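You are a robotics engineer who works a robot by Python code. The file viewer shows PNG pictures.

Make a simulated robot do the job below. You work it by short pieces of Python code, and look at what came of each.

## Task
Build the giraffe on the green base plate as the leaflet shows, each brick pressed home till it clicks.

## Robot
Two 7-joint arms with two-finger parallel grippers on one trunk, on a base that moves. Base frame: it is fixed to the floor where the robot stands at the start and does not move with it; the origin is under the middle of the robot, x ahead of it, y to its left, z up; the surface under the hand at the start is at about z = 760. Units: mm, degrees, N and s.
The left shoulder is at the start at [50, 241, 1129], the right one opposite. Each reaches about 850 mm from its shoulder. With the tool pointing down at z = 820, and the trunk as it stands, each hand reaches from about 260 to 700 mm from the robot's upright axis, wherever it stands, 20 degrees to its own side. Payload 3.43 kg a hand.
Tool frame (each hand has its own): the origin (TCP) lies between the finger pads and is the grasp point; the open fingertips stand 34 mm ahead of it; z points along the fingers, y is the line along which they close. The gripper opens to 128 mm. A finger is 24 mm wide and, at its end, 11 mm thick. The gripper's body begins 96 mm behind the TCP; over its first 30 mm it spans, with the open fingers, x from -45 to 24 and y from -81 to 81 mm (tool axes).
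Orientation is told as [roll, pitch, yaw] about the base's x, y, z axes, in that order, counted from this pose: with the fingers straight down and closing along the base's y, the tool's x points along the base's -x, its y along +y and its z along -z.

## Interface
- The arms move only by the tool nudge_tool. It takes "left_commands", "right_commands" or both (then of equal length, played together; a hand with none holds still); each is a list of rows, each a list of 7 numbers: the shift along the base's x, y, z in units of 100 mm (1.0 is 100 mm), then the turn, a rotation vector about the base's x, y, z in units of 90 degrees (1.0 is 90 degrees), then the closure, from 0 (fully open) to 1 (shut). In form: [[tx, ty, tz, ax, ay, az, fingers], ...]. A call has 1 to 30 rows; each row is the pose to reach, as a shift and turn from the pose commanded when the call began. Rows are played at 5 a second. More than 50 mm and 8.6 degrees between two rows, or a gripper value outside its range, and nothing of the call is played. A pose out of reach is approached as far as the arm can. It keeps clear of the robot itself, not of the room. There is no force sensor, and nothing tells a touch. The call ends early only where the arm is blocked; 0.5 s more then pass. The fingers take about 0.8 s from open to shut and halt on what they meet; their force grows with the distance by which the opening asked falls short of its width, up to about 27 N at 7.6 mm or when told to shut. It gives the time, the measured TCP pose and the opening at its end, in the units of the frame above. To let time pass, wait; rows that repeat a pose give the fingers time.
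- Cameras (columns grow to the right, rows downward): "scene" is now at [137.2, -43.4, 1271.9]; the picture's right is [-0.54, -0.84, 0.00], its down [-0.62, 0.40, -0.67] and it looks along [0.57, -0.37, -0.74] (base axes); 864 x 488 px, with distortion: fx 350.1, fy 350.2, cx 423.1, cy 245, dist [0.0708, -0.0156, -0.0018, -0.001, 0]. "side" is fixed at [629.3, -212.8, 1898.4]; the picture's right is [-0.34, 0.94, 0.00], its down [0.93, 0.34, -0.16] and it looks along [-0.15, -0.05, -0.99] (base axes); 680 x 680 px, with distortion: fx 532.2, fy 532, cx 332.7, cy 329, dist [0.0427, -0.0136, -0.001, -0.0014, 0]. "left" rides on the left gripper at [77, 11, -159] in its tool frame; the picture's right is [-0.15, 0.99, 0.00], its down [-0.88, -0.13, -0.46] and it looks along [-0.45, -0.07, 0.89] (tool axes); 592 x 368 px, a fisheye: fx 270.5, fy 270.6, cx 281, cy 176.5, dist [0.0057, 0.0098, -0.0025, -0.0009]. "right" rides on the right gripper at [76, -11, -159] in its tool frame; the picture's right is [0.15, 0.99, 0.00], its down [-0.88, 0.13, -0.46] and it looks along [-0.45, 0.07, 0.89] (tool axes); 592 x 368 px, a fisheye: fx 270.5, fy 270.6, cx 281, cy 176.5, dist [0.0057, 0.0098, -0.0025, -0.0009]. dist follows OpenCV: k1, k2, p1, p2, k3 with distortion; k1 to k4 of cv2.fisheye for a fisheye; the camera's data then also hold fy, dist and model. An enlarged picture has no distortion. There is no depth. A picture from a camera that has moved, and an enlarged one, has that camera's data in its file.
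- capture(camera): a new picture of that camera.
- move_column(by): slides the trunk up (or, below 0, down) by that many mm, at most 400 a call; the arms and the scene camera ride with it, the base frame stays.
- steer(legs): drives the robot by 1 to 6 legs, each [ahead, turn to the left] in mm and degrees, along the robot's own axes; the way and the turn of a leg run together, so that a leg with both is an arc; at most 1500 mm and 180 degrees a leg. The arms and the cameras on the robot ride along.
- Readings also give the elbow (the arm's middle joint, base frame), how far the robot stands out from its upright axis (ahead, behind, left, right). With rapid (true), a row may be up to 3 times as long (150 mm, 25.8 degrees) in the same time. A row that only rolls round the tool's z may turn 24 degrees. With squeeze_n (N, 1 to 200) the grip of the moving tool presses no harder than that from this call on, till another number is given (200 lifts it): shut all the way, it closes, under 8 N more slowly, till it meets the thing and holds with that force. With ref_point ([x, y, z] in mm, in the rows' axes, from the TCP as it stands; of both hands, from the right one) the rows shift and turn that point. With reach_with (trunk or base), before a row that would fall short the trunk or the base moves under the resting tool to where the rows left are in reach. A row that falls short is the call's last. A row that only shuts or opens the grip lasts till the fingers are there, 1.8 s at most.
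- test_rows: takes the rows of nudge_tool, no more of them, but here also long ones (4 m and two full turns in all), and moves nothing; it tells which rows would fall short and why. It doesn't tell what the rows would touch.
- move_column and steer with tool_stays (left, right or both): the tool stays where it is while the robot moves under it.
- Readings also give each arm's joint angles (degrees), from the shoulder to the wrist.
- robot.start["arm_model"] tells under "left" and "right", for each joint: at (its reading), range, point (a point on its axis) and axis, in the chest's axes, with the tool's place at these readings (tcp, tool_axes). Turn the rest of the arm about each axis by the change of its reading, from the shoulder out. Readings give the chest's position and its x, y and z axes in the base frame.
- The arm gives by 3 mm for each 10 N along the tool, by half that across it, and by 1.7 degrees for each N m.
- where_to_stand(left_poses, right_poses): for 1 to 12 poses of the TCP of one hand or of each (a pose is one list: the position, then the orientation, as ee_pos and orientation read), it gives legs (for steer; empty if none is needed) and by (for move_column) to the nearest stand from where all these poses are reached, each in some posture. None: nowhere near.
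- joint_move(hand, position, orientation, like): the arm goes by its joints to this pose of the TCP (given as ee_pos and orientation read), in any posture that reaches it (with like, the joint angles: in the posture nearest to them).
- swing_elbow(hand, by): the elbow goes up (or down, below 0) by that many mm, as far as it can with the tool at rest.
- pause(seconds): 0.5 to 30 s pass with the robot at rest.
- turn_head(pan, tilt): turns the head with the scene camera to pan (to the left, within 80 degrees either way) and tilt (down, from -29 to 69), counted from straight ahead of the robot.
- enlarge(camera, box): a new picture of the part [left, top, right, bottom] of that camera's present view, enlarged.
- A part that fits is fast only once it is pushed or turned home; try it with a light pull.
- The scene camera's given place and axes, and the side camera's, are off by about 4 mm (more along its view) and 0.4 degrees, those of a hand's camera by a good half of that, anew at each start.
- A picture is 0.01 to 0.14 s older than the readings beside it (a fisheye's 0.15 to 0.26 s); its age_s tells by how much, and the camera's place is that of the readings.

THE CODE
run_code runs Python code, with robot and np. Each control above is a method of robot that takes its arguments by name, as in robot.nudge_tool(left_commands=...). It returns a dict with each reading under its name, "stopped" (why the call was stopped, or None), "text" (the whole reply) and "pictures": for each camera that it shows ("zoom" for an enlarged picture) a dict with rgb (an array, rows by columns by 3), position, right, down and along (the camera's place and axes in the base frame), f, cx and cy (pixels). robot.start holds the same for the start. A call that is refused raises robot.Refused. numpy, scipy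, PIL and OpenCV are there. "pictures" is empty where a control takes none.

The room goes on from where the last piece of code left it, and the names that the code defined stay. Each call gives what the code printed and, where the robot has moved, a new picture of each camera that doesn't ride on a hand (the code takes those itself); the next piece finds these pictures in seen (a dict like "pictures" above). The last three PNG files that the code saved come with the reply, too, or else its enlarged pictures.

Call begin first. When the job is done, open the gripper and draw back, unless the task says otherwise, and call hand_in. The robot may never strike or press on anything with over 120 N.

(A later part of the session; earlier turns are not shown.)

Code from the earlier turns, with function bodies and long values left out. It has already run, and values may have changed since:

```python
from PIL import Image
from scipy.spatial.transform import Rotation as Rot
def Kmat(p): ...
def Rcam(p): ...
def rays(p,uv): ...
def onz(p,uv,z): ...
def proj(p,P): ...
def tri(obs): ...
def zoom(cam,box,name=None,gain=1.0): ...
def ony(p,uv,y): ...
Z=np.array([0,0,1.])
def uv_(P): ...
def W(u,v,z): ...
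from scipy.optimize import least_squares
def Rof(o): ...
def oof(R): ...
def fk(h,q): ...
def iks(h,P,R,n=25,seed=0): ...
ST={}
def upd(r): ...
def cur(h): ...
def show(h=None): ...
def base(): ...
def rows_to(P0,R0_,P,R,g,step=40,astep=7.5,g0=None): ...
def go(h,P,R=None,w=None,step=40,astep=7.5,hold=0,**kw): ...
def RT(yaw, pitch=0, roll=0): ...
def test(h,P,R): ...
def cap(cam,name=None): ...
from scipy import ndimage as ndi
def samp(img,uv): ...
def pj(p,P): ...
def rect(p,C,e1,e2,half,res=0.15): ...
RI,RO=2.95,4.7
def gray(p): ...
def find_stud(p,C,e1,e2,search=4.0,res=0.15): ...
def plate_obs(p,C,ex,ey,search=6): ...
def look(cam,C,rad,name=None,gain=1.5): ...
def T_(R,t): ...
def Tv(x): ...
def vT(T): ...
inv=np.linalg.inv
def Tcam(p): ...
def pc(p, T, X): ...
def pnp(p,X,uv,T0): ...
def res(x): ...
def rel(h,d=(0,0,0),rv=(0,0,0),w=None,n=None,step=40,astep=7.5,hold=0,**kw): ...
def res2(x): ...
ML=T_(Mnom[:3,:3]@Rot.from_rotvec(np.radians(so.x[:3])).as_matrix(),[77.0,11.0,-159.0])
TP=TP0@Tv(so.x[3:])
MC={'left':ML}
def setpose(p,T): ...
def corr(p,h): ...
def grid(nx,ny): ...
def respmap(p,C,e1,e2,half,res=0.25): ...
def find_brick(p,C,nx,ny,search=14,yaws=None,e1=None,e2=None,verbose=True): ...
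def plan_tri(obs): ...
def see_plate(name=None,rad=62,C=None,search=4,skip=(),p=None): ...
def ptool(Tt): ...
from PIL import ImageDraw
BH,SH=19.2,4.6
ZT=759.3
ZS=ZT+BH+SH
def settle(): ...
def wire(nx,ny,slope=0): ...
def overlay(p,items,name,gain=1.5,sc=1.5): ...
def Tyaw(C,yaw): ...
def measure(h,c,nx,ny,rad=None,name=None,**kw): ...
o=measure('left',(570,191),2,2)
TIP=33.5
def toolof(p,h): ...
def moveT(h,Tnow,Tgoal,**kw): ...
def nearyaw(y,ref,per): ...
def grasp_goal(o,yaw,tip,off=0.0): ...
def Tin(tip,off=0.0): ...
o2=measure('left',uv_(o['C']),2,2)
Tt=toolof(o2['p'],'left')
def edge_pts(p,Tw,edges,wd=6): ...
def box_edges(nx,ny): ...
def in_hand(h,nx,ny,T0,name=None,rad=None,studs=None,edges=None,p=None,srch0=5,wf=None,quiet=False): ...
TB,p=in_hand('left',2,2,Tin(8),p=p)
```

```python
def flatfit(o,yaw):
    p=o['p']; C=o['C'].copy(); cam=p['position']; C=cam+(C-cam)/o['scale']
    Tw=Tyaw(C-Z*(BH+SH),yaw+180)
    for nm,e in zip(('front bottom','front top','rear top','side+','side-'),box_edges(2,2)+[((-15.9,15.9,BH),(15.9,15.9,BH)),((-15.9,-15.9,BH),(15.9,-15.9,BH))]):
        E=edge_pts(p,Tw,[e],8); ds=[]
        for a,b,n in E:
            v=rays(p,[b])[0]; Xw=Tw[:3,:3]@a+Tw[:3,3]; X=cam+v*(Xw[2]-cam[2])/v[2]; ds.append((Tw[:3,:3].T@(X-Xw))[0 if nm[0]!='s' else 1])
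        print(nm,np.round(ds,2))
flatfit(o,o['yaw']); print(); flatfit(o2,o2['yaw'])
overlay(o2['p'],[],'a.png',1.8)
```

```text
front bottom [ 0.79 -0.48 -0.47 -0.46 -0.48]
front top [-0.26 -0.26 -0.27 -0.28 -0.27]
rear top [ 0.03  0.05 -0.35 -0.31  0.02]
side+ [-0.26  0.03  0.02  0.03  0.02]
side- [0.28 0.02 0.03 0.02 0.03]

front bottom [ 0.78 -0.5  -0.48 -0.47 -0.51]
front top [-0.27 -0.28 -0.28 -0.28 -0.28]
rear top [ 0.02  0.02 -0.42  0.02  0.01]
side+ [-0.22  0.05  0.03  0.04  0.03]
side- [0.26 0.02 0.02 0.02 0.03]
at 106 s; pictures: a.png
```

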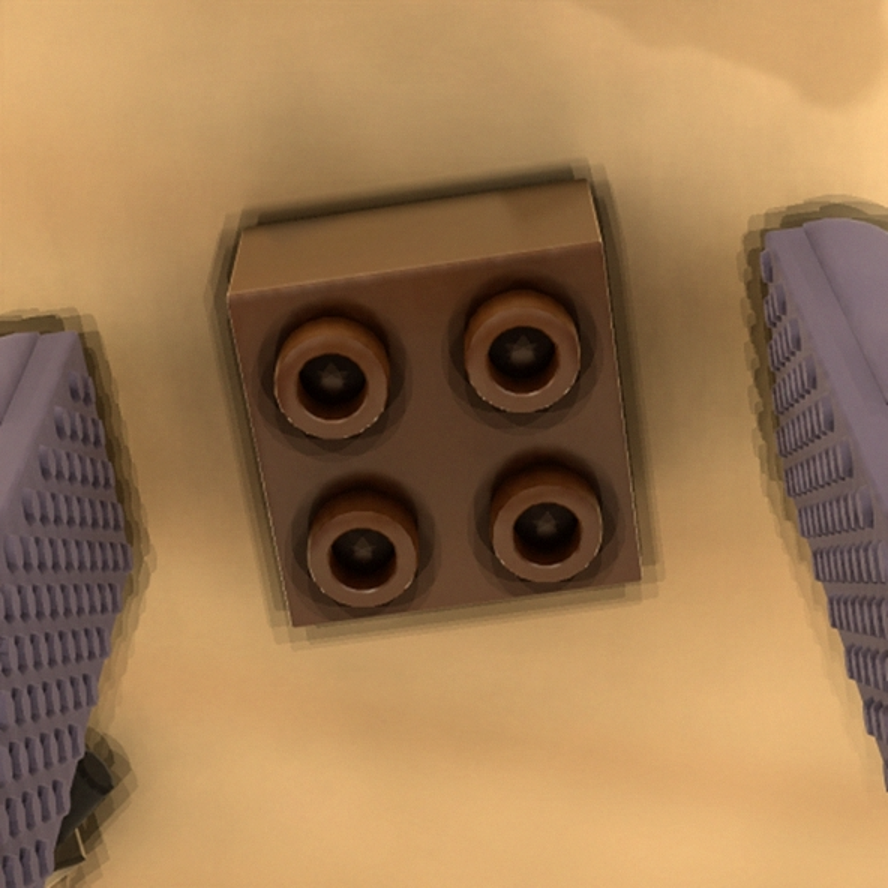

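```python
p=look('scene',W(591,-278,775),34); o3=find_brick(p,W(591,-278,ZS),2,2); cam=p['position']; C=cam+(o3['C']-cam)/o3['scale']; print(C)
overlay(p,[(Tyaw(C-Z*(BH+SH),o3['yaw']),wire(2,2),'cyan')],'a.png')
p=corr(look('left',W(733,2,775),30),'left'); o3=find_brick(p,W(733,2,ZS),2,2); cam=p['position']; C=cam+(o3['C']-cam)/o3['scale']; print(C)
overlay(p,[(Tyaw(C-Z*(BH+SH),o3['yaw']),wire(2,2),'cyan')],'b.png')
P,R=cur('left'); p=look('scene',P+R[:,2]*30,40,'c.png',1.8)
```

```text
brick [ 592.79 -279.45  783.1 ] yaw 39.69 scale 1.0002 n 4 rms 0.02 score 0.96 [1. 1. 1. 1.]
[ 454.89 -471.72  783.2 ]
brick [728.05   1.8  783.1 ] yaw 31.43 scale 0.9935 n 4 rms 0.01 score 0.92 [1. 1. 1. 1.]
[ 682.26 -258.46  781.65]
at 106 s; pictures: a.png, b.png, c.png
```

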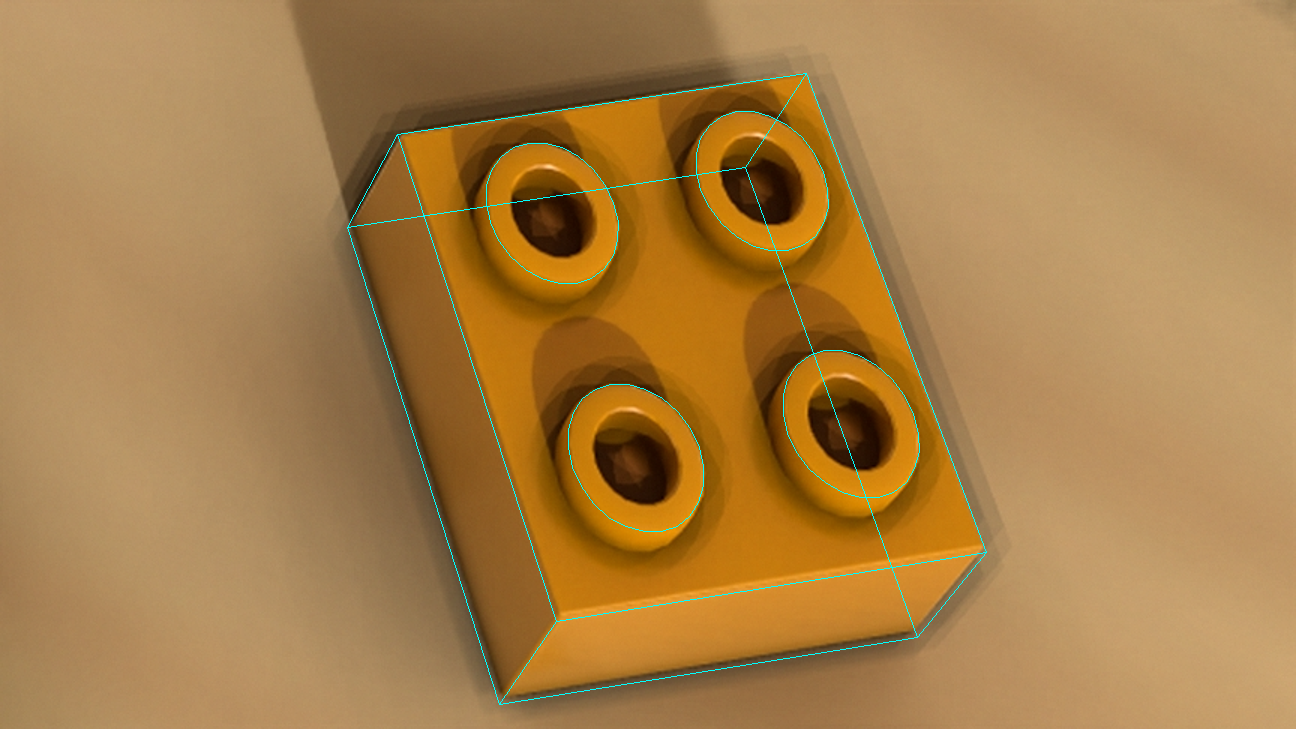

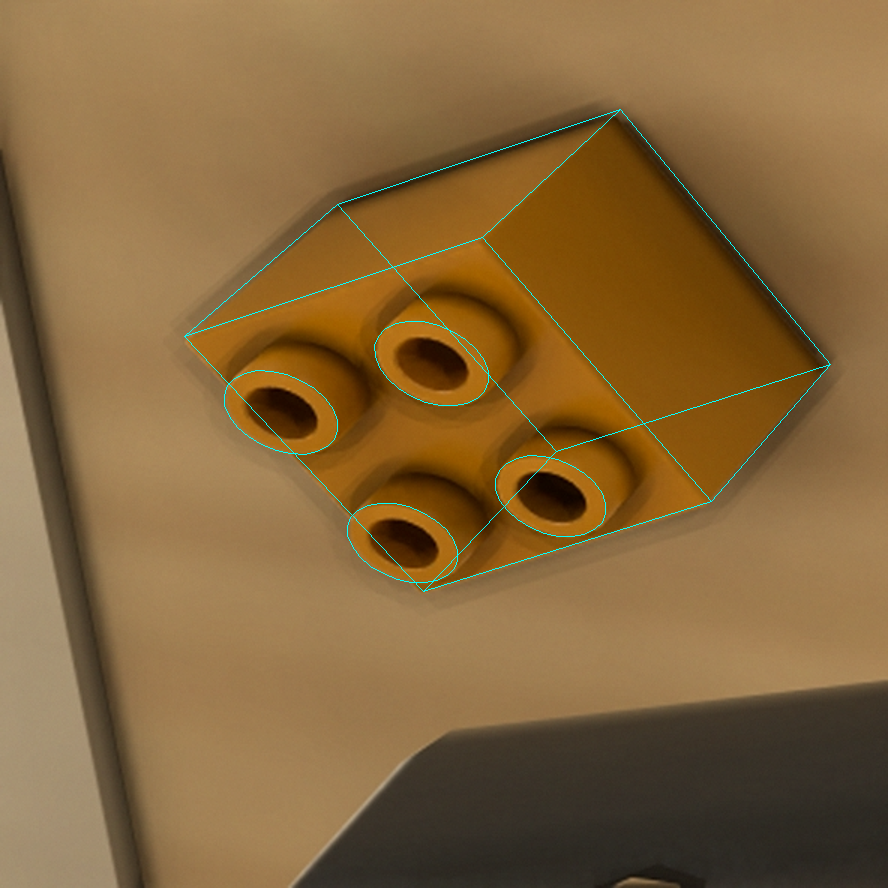

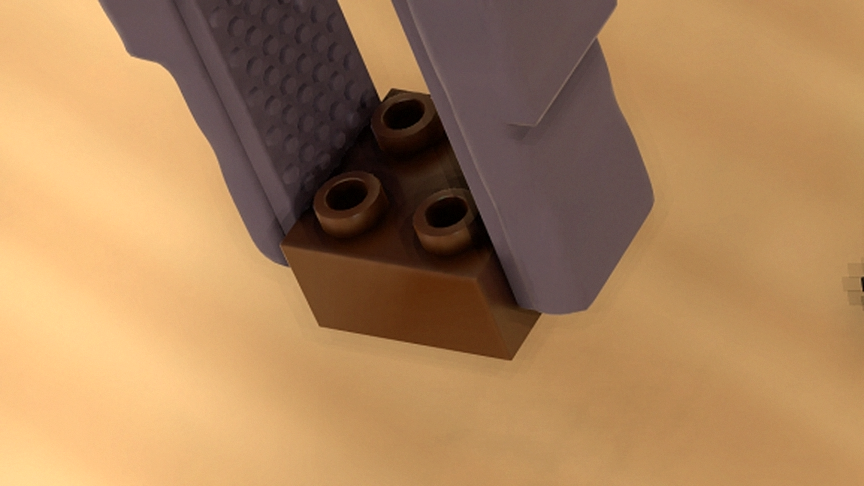

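```python
def box_edges(nx,ny):
    a,b=8*nx-0.1,8*ny-0.1
    return [((a-.09,-b,0),(a-.09,b,0)),((a-.27,-b,BH),(a-.27,b,BH)),((-a+.08,-b,BH),(-a+.08,b,BH))]
def target(x,level): return TP@T_(np.eye(3),[x,0,-SH+BH*level])
def state(Tg,nx,ny,T0,name=None,prad=66,**kw):
    TBn,pb=in_hand('left',nx,ny,T0,srch0=2.5,**kw)
    p,Tt,n,e,dd=see_plate(rad=prad)
    err=vT(inv(Tg)@Tt@TBn)
    print('plate n',n,'rms %.2f'%e,'read-off',dd[:3],'| BRICK err',err)
    if name: overlay(setpose(pb,Tt@ML),[(Tt@TBn,kw.get('wf') or wire(nx,ny),'cyan'),(Tg,wire(nx,ny)[:4],'red')],name)
    return Tt,TBn,err
TB,p=in_hand('left',2,2,Tin(8))
Tg=target(-32,0)
def above(Tg,h,TB): return Tg@T_(np.eye(3),[0,0,h])@inv(TB)
Tq=above(Tg,50,TB); go('left',Tq[:3,3],Tq[:3,:3]); Tq=above(Tg,18,TB); go('left',Tq[:3,3],Tq[:3,:3],step=15); settle(); show('left')
Tt,TB,err=state(Tg,2,2,TB)
moveT('left',Tt,above(Tg,7.5,TB),n=2); settle()
Tt,TB,err=state(Tg,2,2,TB,'a.png')
```

```text
in hand: n 4 dev [ 0.41 -0.45 -0.44 -0.22  0.75  0.23] rms px 0.42 edges [-0.  -0.  -0.  -0.1 -0.  -0.3 -0.3 -0.3 -0.3 -0.3 -0.3 -0.2 -0.1 -0.1 -0. ] grip 30.8
left uvz [766.64 253.24 824.3 ] ori [-0.3  0.9 68.7] tyaw 89.5 grip 30.8 q [ 75.  57. -76.  53.  84. -86.  85.] elb [ 467.  212. 1087.]
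t 109.6 stopped None
in hand: n 4 dev [-0.19  0.16 -0.55  0.4  -0.32 -0.05] rms px 0.48 edges [-0.  -0.2 -0.3 -0.2 -0.4  2.3  2.2  2.3  2.2  2.   0.4  0.3  0.4  0.2  0.1] grip 30.8
plate n 35 rms 0.11 read-off [0.75 0.28 0.85] | BRICK err [-0.59  1.32 17.31  0.38 -0.45 -0.02]
in hand: n 4 dev [ 0.3  -0.24  1.12 -0.32  0.4   0.06] rms px 0.36 edges [ 0.  -0.  -0.1 -0.1 -0.1 -2.1 -2.2 -2.2 -2.2  3.2  0.2  0.1  0.1  0.1  0.3] grip 30.8
plate n 33 rms 0.11 read-off [ 0.35 -0.8  -0.04] | BRICK err [ 0.31 -0.35  8.48 -0.67  0.02  0.05]
at 111 s; pictures: scene, side, a.png
```

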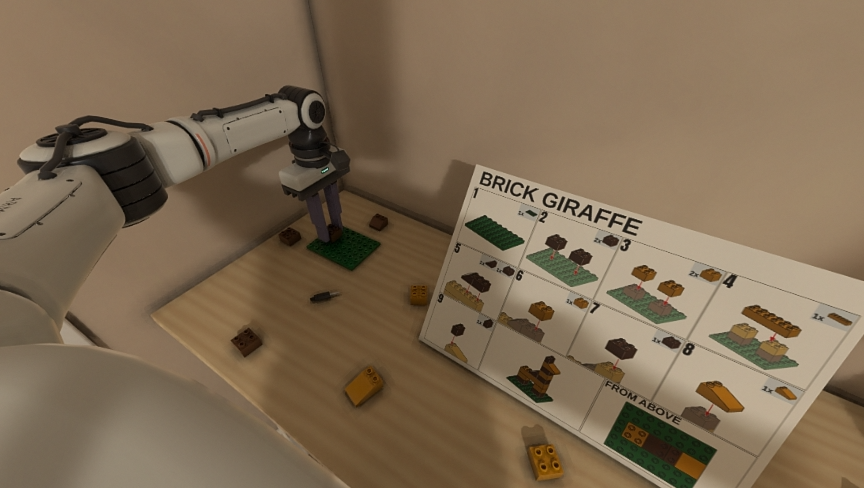

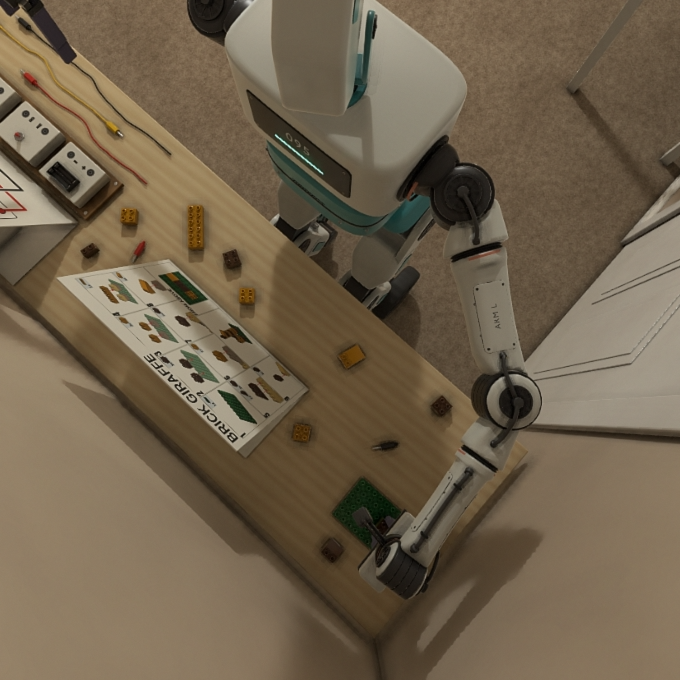

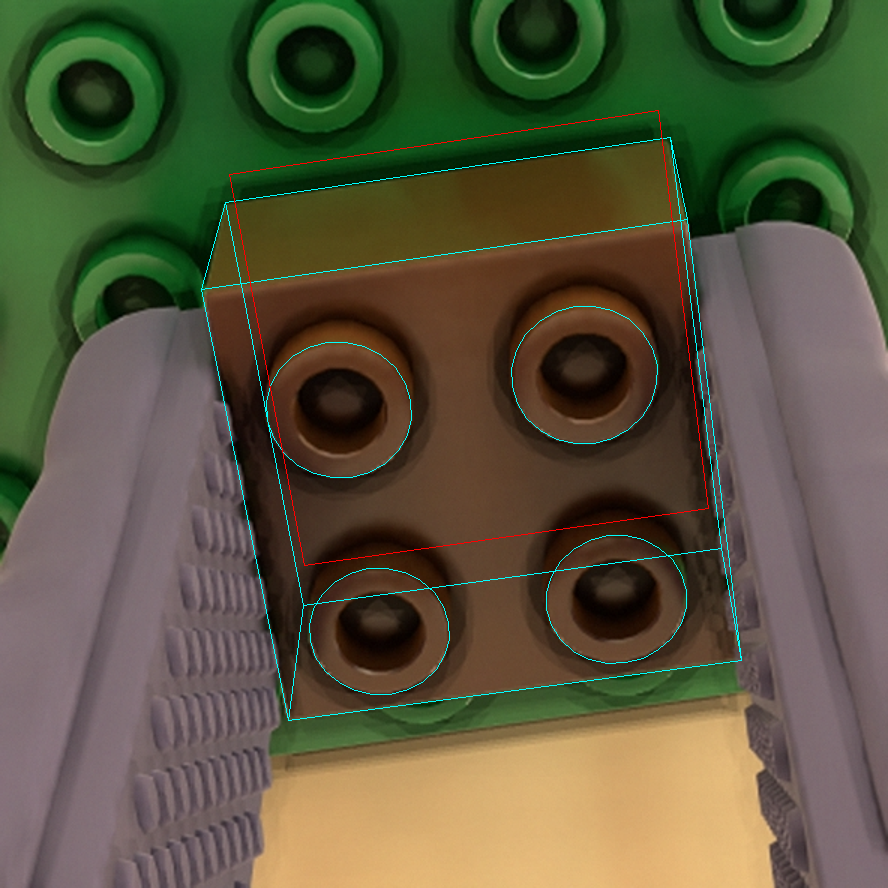

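```python
for dz in (5,4,4):
    rel('left',(0,0,-dz),n=2); settle()
    Tt,TB,err=state(Tg,2,2,TB,'a.png'); print('tool',ptool(Tt),'TBz',TB[2,3],ST['left_ee_pos'])
pz=look('scene',Tg[:3,3]+Z*10,45,'b.png',1.8)
```

```text
in hand: n 4 dev [-0.06  0.04 -0.28 -0.02  0.01  0.08] rms px 0.36 edges [ 0.1  0.  -0.1 -0.2 -0.3 -1.7 -1.8 -1.9 -2.   3.1  0.4  0.3  0.2  0.2  0.3] grip 30.8
plate n 33 rms 0.11 read-off [-0.46  0.79  0.42] | BRICK err [-0.25  0.27  3.79 -0.67  0.08  0.14]
tool [-33.27   1.14  40.82  -0.51  -0.76  -0.18] TBz 41.647107333659335 [805.2, -36.0, 810.3]
in hand: n 4 dev [-0.04  0.05 -0.13  0.06 -0.    0.02] rms px 0.33 edges [ 0.2  0.  -0.1 -0.2 -0.4 -1.6 -1.7 -1.8 -2.2  3.1  0.5  0.4  0.2  0.2  0.3] grip 30.8
plate n 33 rms 0.13 read-off [ 0.58  0.86 -0.5 ] | BRICK err [-0.55 -0.14  2.83 -0.48  0.08  0.32]
tool [-33.53   0.59  40.    -0.39  -0.76  -0.01] TBz 41.77975742288644 [805.7, -36.7, 810.2]
in hand: n 4 dev [ 0.05 -0.04  0.22 -0.    0.07 -0.07] rms px 0.41 edges [ 0.1  0.1 -0.  -0.1 -0.2 -1.7 -1.4 -1.5 -1.9 -1.9  0.2  0.1 -0.   0.1  0.2] grip 30.8
plate n 33 rms 0.11 read-off [ 0.03  0.47 -0.02] | BRICK err [-0.48 -0.15  0.68 -0.51  0.14  0.26]
tool [-33.52   0.64  37.63  -0.41  -0.78  -0.  ] TBz 41.562042752165624 [806.4, -37.1, 806.9]
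at 114 s; pictures: scene, side, a.png, b.png
```

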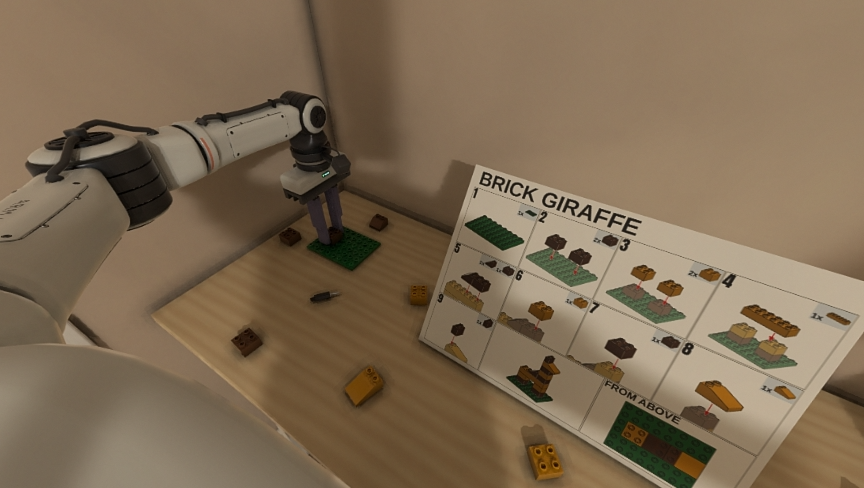

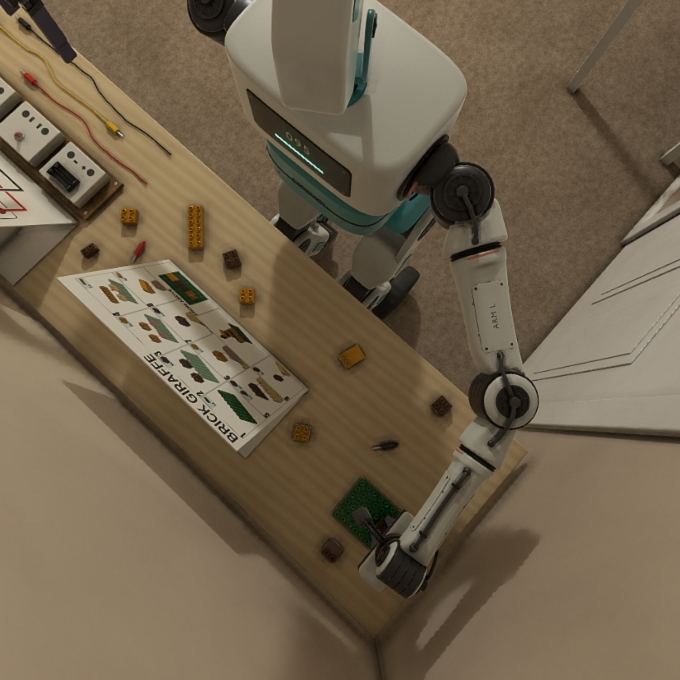

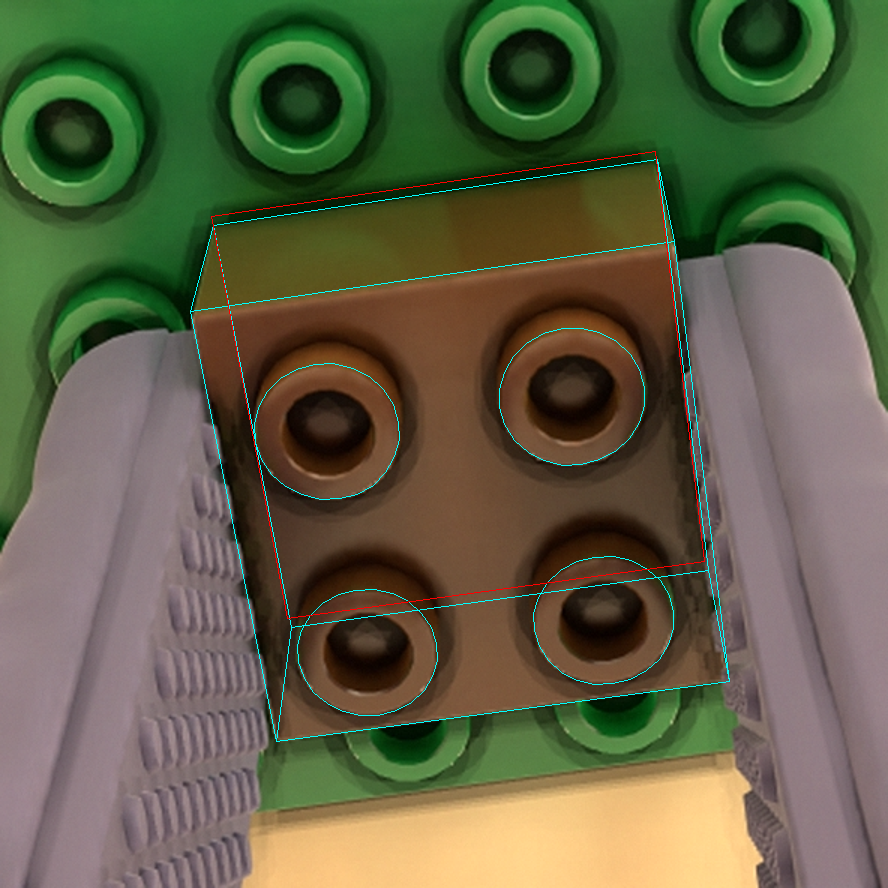

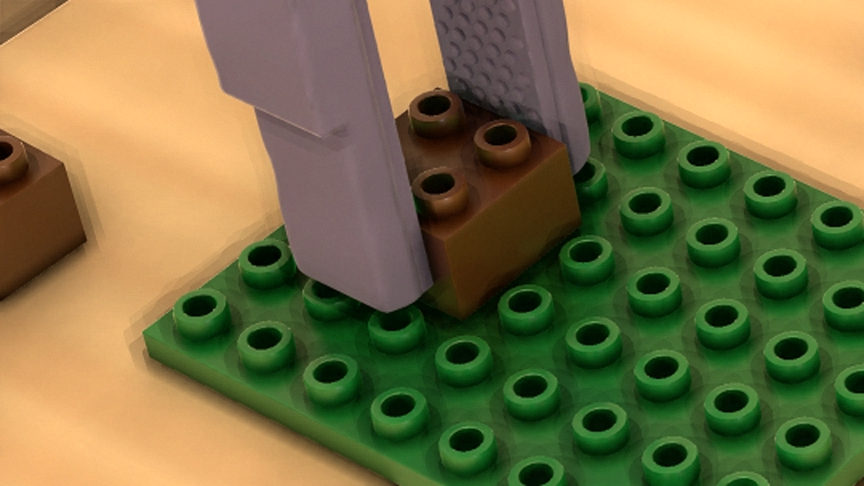

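```python
for dz in (3,3):
    rel('left',(0,0,-dz),n=2); settle()
    Tt,TB,err=state(Tg,2,2,TB,'a.png'); print('tool',ptool(Tt),'TBz',TB[2,3],ST['left_ee_pos'])
pz=look('scene',Tg[:3,3]+Z*10,45,'b.png',1.8)
```

```text
in hand: n 4 dev [-0.08  0.04 -0.18  0.07  0.   -0.01] rms px 0.29 edges [ 0.1  0.  -0.1 -0.2 -0.2 -1.8 -1.8 -1.9 -2.1  3.1  0.3  0.2  0.   0.1  0.2] grip 30.8
plate n 33 rms 0.11 read-off [-1.48 -0.68 -0.71] | BRICK err [-0.55 -0.09 -0.3  -0.32  0.4   0.28]
tool [-33.31   0.58  36.83  -0.29  -0.51   0.03] TBz 41.74228807902757 [806.9, -36.5, 806.0]
in hand: n 4 dev [ 0.04 -0.04  0.14 -0.11  0.02 -0.06] rms px 0.44 edges [ 0.1 -0.   0.  -0.1  0.  -1.8 -1.7 -1.8 -2.1 -2.1 -0.1 -0.  -0.1  0.   0.2] grip 30.8
plate n 33 rms 0.12 read-off [-1.02  0.98  0.57] | BRICK err [-0.52 -0.13 -0.22 -0.41  0.61  0.25]
tool [-33.19   0.56  36.78  -0.27  -0.33   0.07] TBz 41.60532584035891 [806.8, -36.6, 806.0]
at 117 s; pictures: scene, side, a.png, b.png
```

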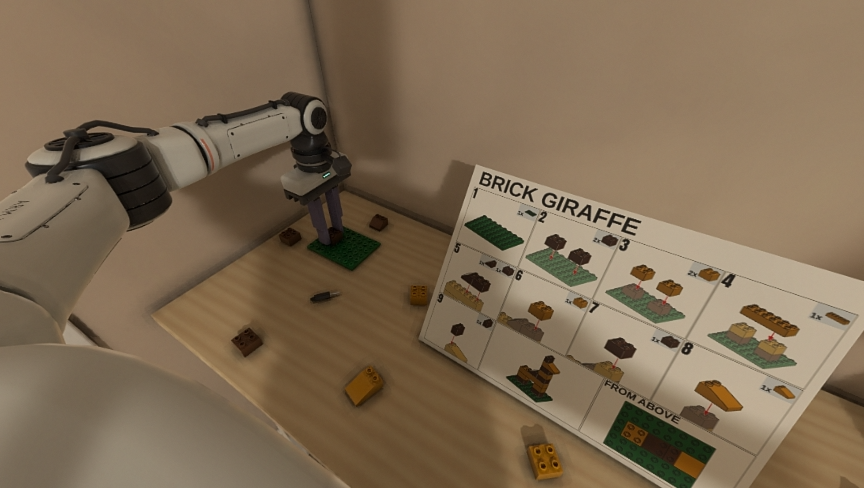

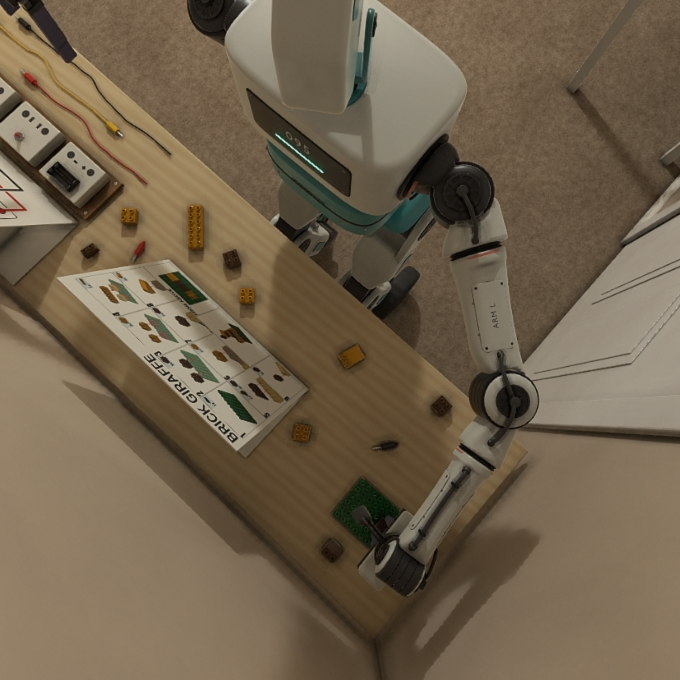

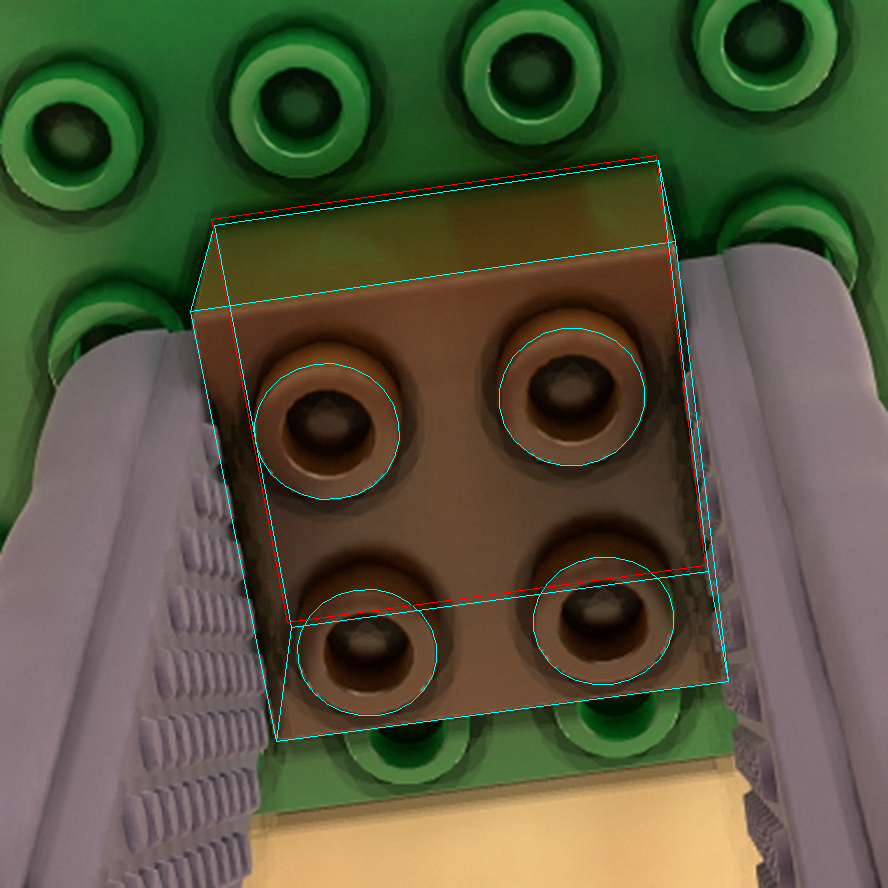

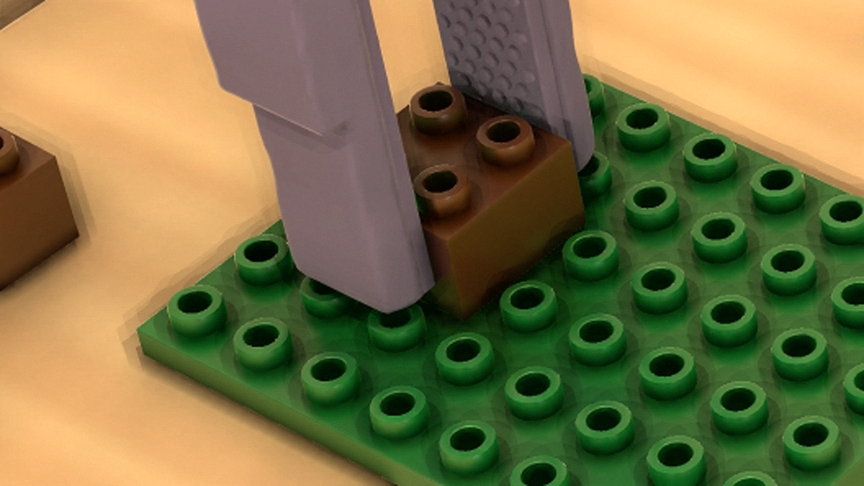

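```python
for dz in (10,2.5):
    rel('left',(0,0,dz),n=2); settle()
    p,Tt,n,e,dd=see_plate(rad=66); print('tool',ptool(Tt),ST['left_ee_pos'])
```

```text
tool [-33.16   0.56  36.81  -0.26  -0.31   0.05] [806.1, -36.6, 805.9]
tool [-33.2    0.58  36.83  -0.33  -0.37   0.05] [805.2, -36.9, 807.8]
at 119 s; pictures: scene, side, 272_zoom.png, 276_zoom.png
```

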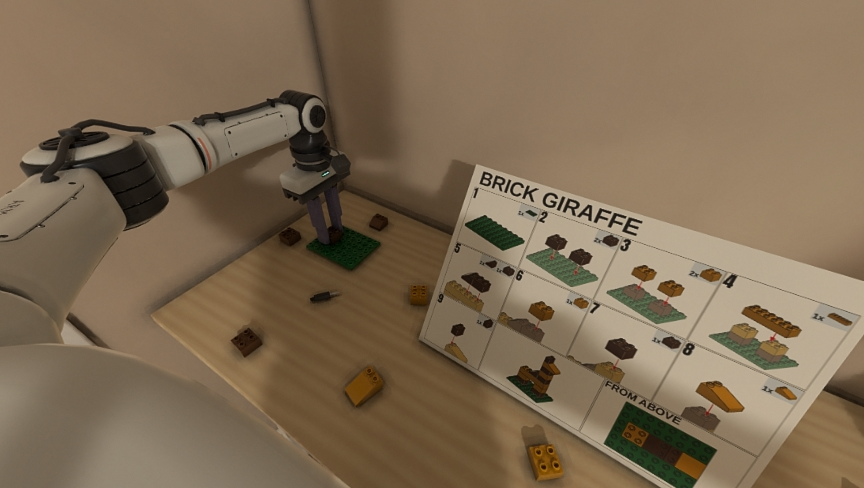

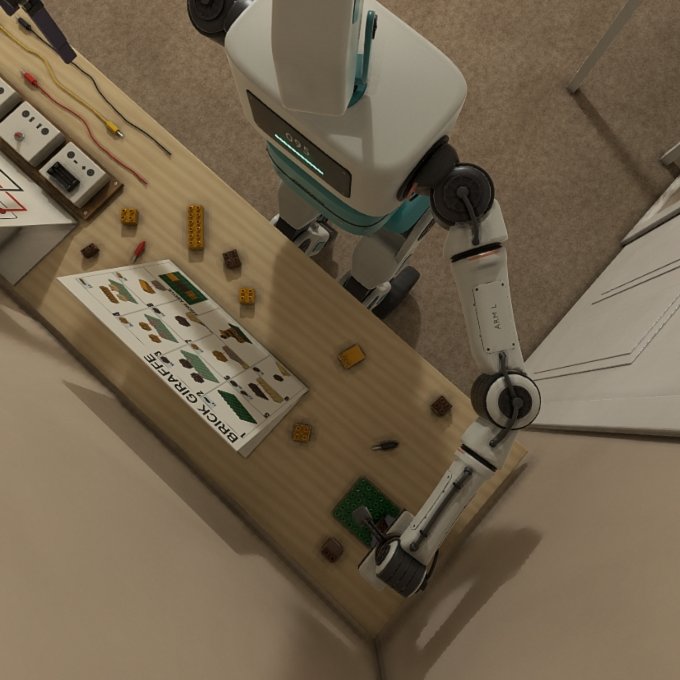

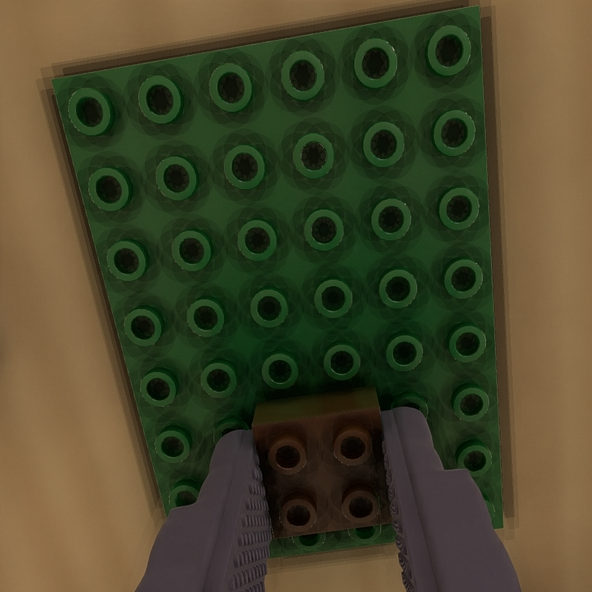

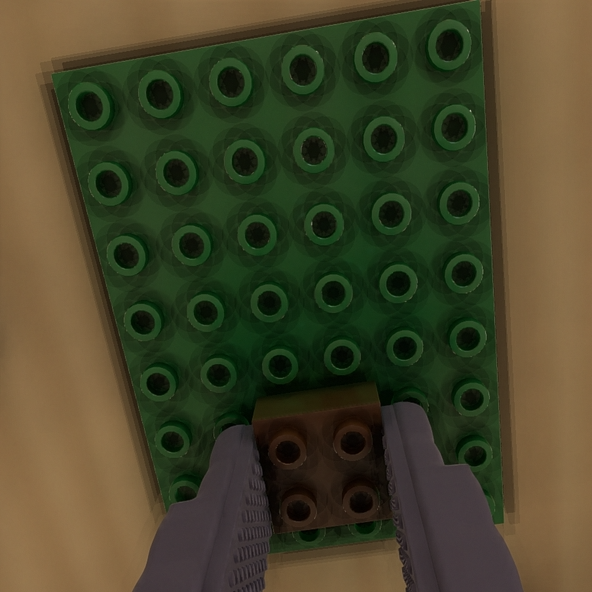

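```python
rel('left',(0,0,-3.5),n=2); settle()
rel('left',w=50,hold=2); rel('left',(0,0,40),step=15); settle()
def upd_plate(a=1.0,name=None,search=6):
    global TP
    p,Tt,n,e,dd=see_plate(name,rad=66,search=search)
    TP=TP@Tv(np.array([dd[0],dd[1],0,0,0,dd[5]])*a); print('plate moved',dd,'n',n,'now',uv_(TP[:3,3]),'yaw',np.degrees(np.arctan2(TP[1,1],TP[0,1]))+20.8)
upd_plate(name='a.png')
def check(x,level,nx=2,ny=2,name=None,dx=0):
    Tg=target(x,level); p,Tt,n,e,dd=see_plate(rad=66)
    C=(Tg@[0,0,BH+SH,1])[:3]; pb=setpose(look('left',C-Z*8,8*max(nx,ny)+14),Tt@ML)
    o=find_brick(pb,C,nx,ny,search=3,yaws=np.arange(-3,3.1,1),e1=TP[:3,0],e2=TP[:3,1],verbose=False)
    d=TP[:3,:3].T@(o['C']-C); v=TP[:3,:3].T@(pb['position']-C)
    print('check: offset',d[:2],'yaw %.2f scale %.4f'%(o['yaw'],o['scale']),'n',o['n'],'dz by scale %.2f'%(v[2]*(1-1/o['scale'])),'view slope',v[:2]/v[2])
    if name: overlay(pb,[(Tg,wire(nx,ny),'cyan')],name)
    return d,v
check(-32,0,name='b.png')
pz=look('scene',Tg[:3,3]+Z*10,45,'c.png',1.8)
```

```text
plate moved [ 1.53  0.56  0.43 -0.06  0.11  0.02] n 38 now [765.89 217.   769.55] yaw -0.22327480598132254
check: offset [-0.1   0.08] yaw 0.05 scale 0.9977 n 4 dz by scale -0.50 view slope [ 0.34 -0.04]
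at 123 s; pictures: scene, side, a.png, b.png, c.png
```

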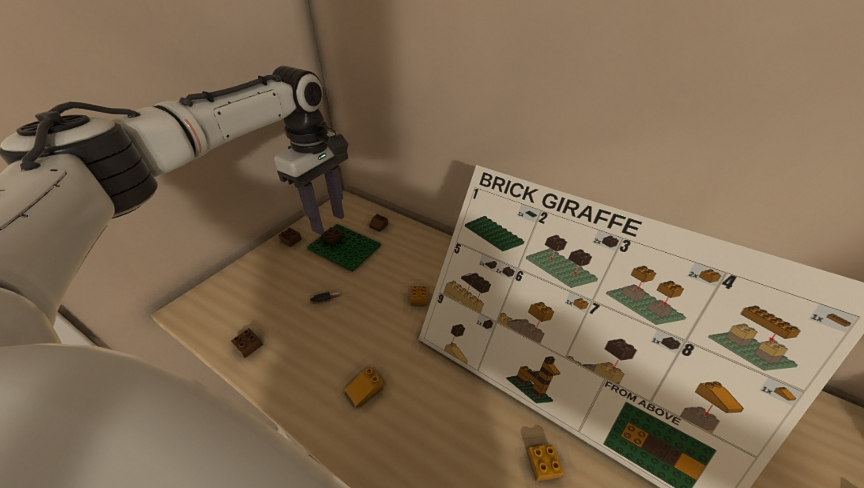

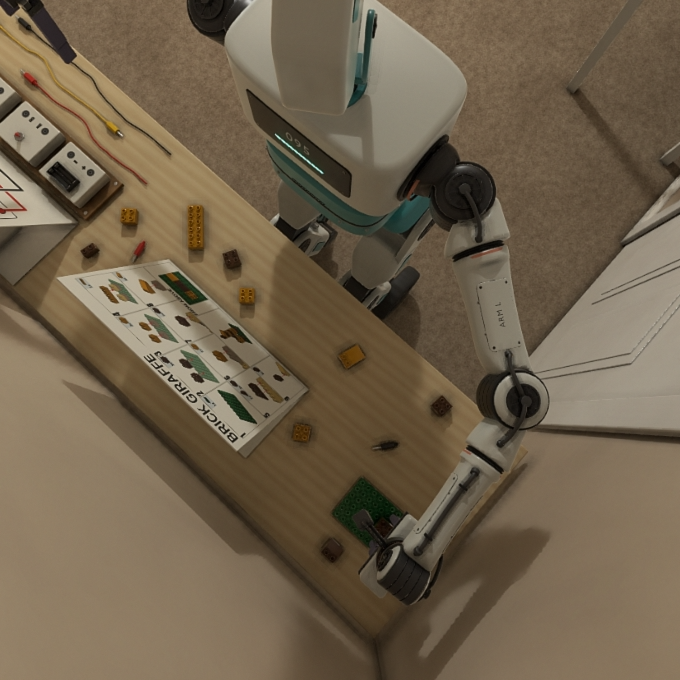

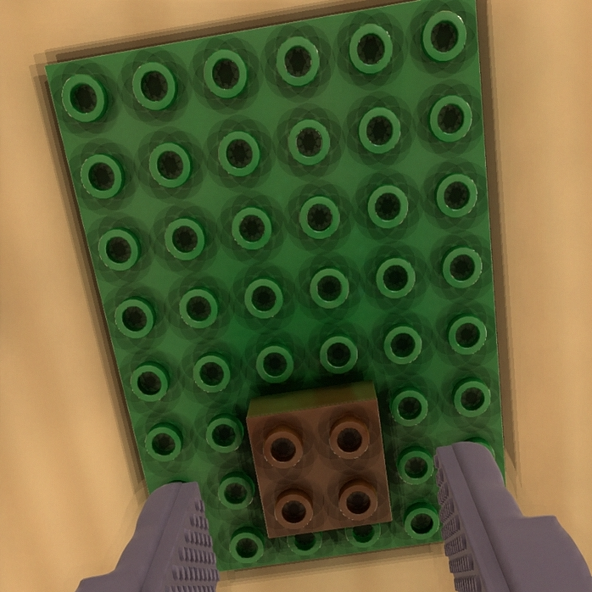

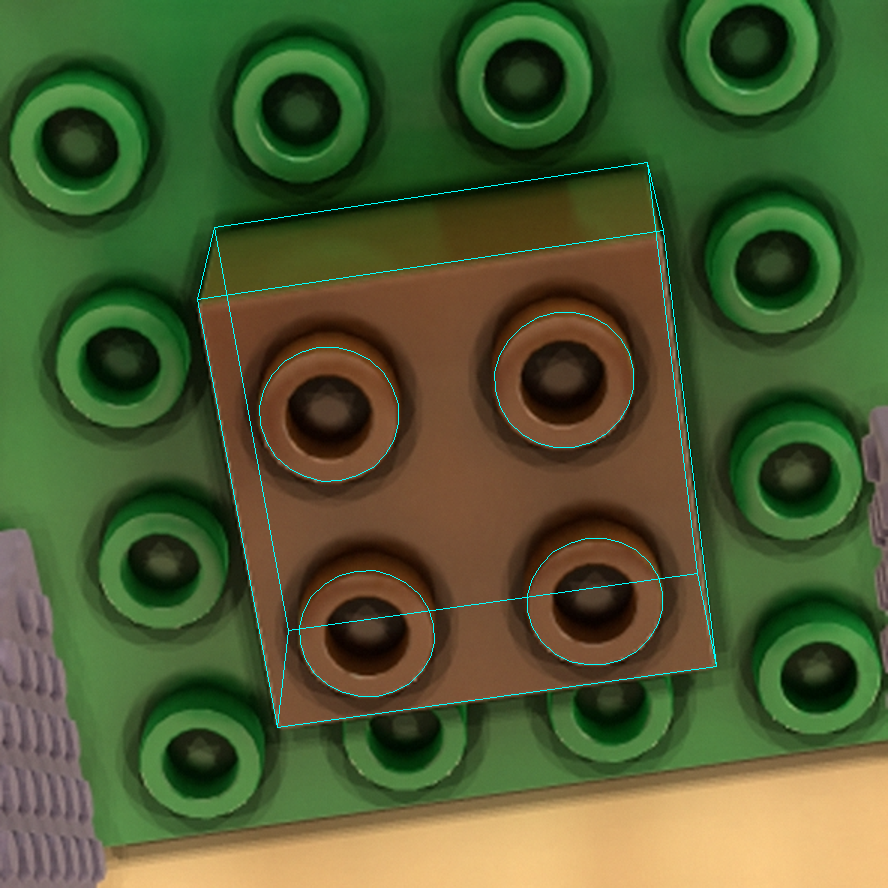

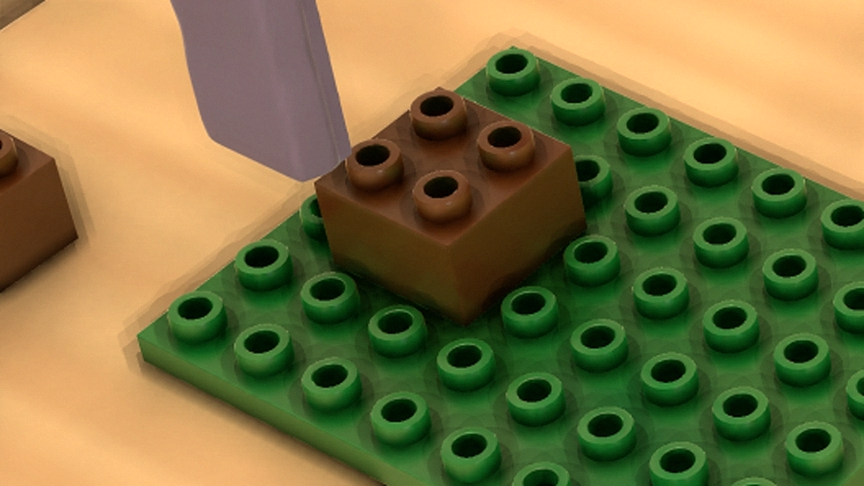

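```python
def held(h,g,T0,p=None,rad=30,srch=4,sz=0.6,name=None,wf=None,quiet=False):
    g=np.array(g,float)+[0,0,BH+SH]
    if p is None:
        P,R=cur(h); Tw=T_(R,P)@T0; p=corr(look(h,Tw[:3,3]+Tw[:3,2]*14,rad),h)
    Tt=toolof(p,h); T=T0.copy(); Mi=inv(MC[h])
    for sr in (srch,1.0):
        Tw=Tt@T; fs=[(m,find_stud(p,Tw[:3,:3]@m+Tw[:3,3],Tw[:3,0],Tw[:3,1],sr)) for m in g]
        fs=[(m,f) for m,f in fs if f and f['inl']>0.55 and abs(f['r']-RI)<0.3]
        if len(fs)<2:
            overlay(p,[(Tw,wf or wire(2,2),'cyan')],'fail.png'); raise RuntimeError('held: studs not found')
        X=np.array([m for m,f in fs]); uv=np.array([f['uv'] for m,f in fs])
        so=least_squares(lambda x:np.r_[(pc(p,Mi@T0@Tv(x),X)-uv).ravel()/0.35,x[3]/0.15,x[4]/0.25,x[2]/sz,x[:2]/5],np.zeros(6)); T=T0@Tv(so.x)
    if not quiet: print(' held: n',len(fs),'dev',so.x,'rms px %.2f'%(0.35*np.sqrt(np.mean(so.fun[:2*len(X)]**2))),'grip',ST[h+'_grip_width'])
    if name: overlay(p,[(Tt@T,wf or wire(2,2),'cyan')],name)
    return T,p
def hover(h,c,yaw,z=835,w=60,ztravel=None):
    P,R=cur(h)
    if ztravel:
        if P[2]<ztravel-5: go(h,[P[0],P[1],ztravel],R,step=25)
        go(h,W(c[0],c[1],ztravel),RT(yaw),w=w)
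    go(h,W(c[0],c[1],z),RT(yaw),w=w,step=25); settle()
def pick(h,c,nx,ny,yaw,tip,soff=0.0,off=0.0,per=90,lift=45,name='a.png',wf=None):
    # c: centre of the studs; nx along tool x; soff: studs' centre ahead of the brick's centre along tool x; off: TCP ahead of the brick's centre
    ys=np.arange(yaw-12,yaw+12.1,1.0)
    def meas(c):
        o=measure(h,c,nx,ny,yaws=ys,rad=8*max(nx,ny)+20+abs(soff)); y=nearyaw(o['yaw'],yaw,per)
        if o['n']<max(2,nx*ny-3) or o['rms']>0.2:
            overlay(o['p'],[],'fail.png'); raise RuntimeError('bad measure')
        zs=float(np.clip(0.5*(o['zs']+0.5+ZS),ZS-1.5,ZS+1.5)); cam=o['p']['position']; C=cam+(o['C']-cam)*(zs-cam[2])/(ZS-cam[2])
        R=RT(y); Tb=T_(R@np.diag([1.,-1,-1]),C-Z*(BH+SH)-R[:,0]*soff)
        return o,Tb,Tb@inv(Tin(tip,off))
    o,Tb,Tq=meas(c); moveT(h,toolof(o['p'],h),Tq,step=15); settle()
    o,Tb,Tq=meas(uv_(o['C'])); Tt=toolof(o['p'],h); e=vT(inv(Tt)@Tq); print(' grasp err',e)
    if np.abs(e[:3]).max()>1.8 or abs(e[5])>1.5:
        moveT(h,Tt,Tq); settle(); o,Tb,Tq=meas(uv_(o['C'])); Tt=toolof(o['p'],h); e=vT(inv(Tt)@Tq); print(' grasp err',e)
    T0=inv(Tt)@Tb; tilt=vT(inv(Tin(tip,off))@T0); T0=Tin(tip,off)@Tv(np.array([tilt[0],0,tilt[2],0,tilt[4],0]))
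    rel(h,w=0,hold=1); rel(h,(0,0,lift),step=15); settle()
    g=grid(nx,ny)+[soff,0,0]
    T,p=held(h,g,T0,rad=8*max(nx,ny)+14+abs(soff),name=name,wf=wf or wire(nx,ny))
    return dict(T=T,g=g,rad=8*max(nx,ny)+14+abs(soff),wf=wf or wire(nx,ny),p=p)
def stat(Tg,H,name=None,quiet=False):
    T,pb=held('left',H['g'],H['T'],rad=H['rad'],srch=3,sz=0.4,quiet=True)
    p,Tt,n,e,dd=see_plate(rad=66)
    err=vT(inv(Tg)@Tt@T)
    if not quiet: print(' plate n',n,'rms %.2f'%e,'read-off',dd[:3],'| err',err,'| slip',vT(inv(H['T'])@T)[:3],'toolz %.2f'%ptool(Tt)[2])
    if name: overlay(setpose(pb,Tt@ML),[(Tt@T,H['wf'],'cyan'),(Tg,H['wf'][:4],'red')],name)
    return Tt,T,err
def align(Tg,H,zt,name='b.png'):
    P,R=cur('left'); Tq=above(Tg,45,H['T']); zt=max(zt,Tq[2,3])
    if P[2]<zt-5: go('left',[P[0],P[1],zt],R,step=25)
    go('left',[Tq[0,3],Tq[1,3],zt],Tq[:3,:3]); Tq=above(Tg,18,H['T']); go('left',Tq[:3,3],Tq[:3,:3],step=20); settle()
    Tt,T,err=stat(Tg,H)
    for k in range(5):
        moveT('left',Tt,above(Tg,7.5,T),n=2); settle(); Tt,T,err=stat(Tg,H,name)
        if np.hypot(*err[:2])<0.55 and np.abs(err[3:]).max()<0.6: break
        if k<4: rel('left',(0,0,7),n=1); settle(); Tt,T,err=stat(Tg,H,quiet=True)
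    return Tt,T,err
def press(Tg,H,err,over=11,name='b.png'):
    z=err[2]; rel('left',(0,0,-(z-2.5)),n=2); settle(); Tt,T,e=stat(Tg,H)
    if e[2]>4.3 or np.hypot(*e[:2])>1.2: print('NOT ENTERED'); return None
    cmd=2.5
    for tgt in (-over+4,-over):
        rel('left',(0,0,tgt-cmd),n=4); cmd=tgt; settle(); Tt,T,e=stat(Tg,H,name)
    return cmd,e
def release(cmd,e,w=50,up=40):
    rel('left',(0,0,e[2]-cmd-1.0),n=2); rel('left',w=w,hold=2); rel('left',(0,0,up),step=15); settle()
hover('left',(498,187),82,ztravel=880); show('left')
H=pick('left',(498,187),2,2,82,8)
Tg=target(32,0); Tt,T,err=align(Tg,H,870)
```

```text
left uvz [496.99 188.68 836.6 ] ori [ 0.4  0.3 60.9] tyaw 81.7 grip 60.4 q [ 71. 107. -86. 126.  86. -75. 102.] elb [ 222.  267. 1152.]
t 126.8 stopped None
brick [497.88 188.56 783.1 ] yaw 81.85 scale 1.0020 n 4 rms 0.00 score 0.96 [1. 1. 1. 1.]
brick [498.36 187.44 783.1 ] yaw 81.87 scale 0.9997 n 4 rms 0.01 score 0.93 [1.   0.98 1.   1.  ]
 grasp err [ 1.24 -0.36  0.27  0.11  0.    0.37]
 held: n 4 dev [ 0.05 -0.39 -0.21 -0.05  0.41 -0.01] rms px 0.48 grip 30.6
 plate n 16 rms 0.14 read-off [-1.05 -0.66 -0.05] | err [-0.32  2.2  17.41 -0.05  0.83  0.  ] | slip [-0.23 -0.01 -0.17] toolz 54.96
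 plate n 15 rms 0.09 read-off [ 0.47 -0.35  0.27] | err [-0.51  0.38  7.9   0.01 -0.03  0.  ] | slip [-0.28  0.02 -0.33] toolz 45.59
 plate n 15 rms 0.12 read-off [-0.63  0.02  0.32] | err [-0.11  0.55  7.13  0.03 -0.11  0.04] | slip [-0.24  0.02 -0.29] toolz 44.78
 plate n 15 rms 0.13 read-off [-1.18 -0.18 -0.24] | err [ 0.53  0.04  7.24 -0.02 -0.04  0.  ] | slip [-0.25  0.02 -0.22] toolz 44.82
at 141 s; pictures: scene, side, a.png, b.png
```

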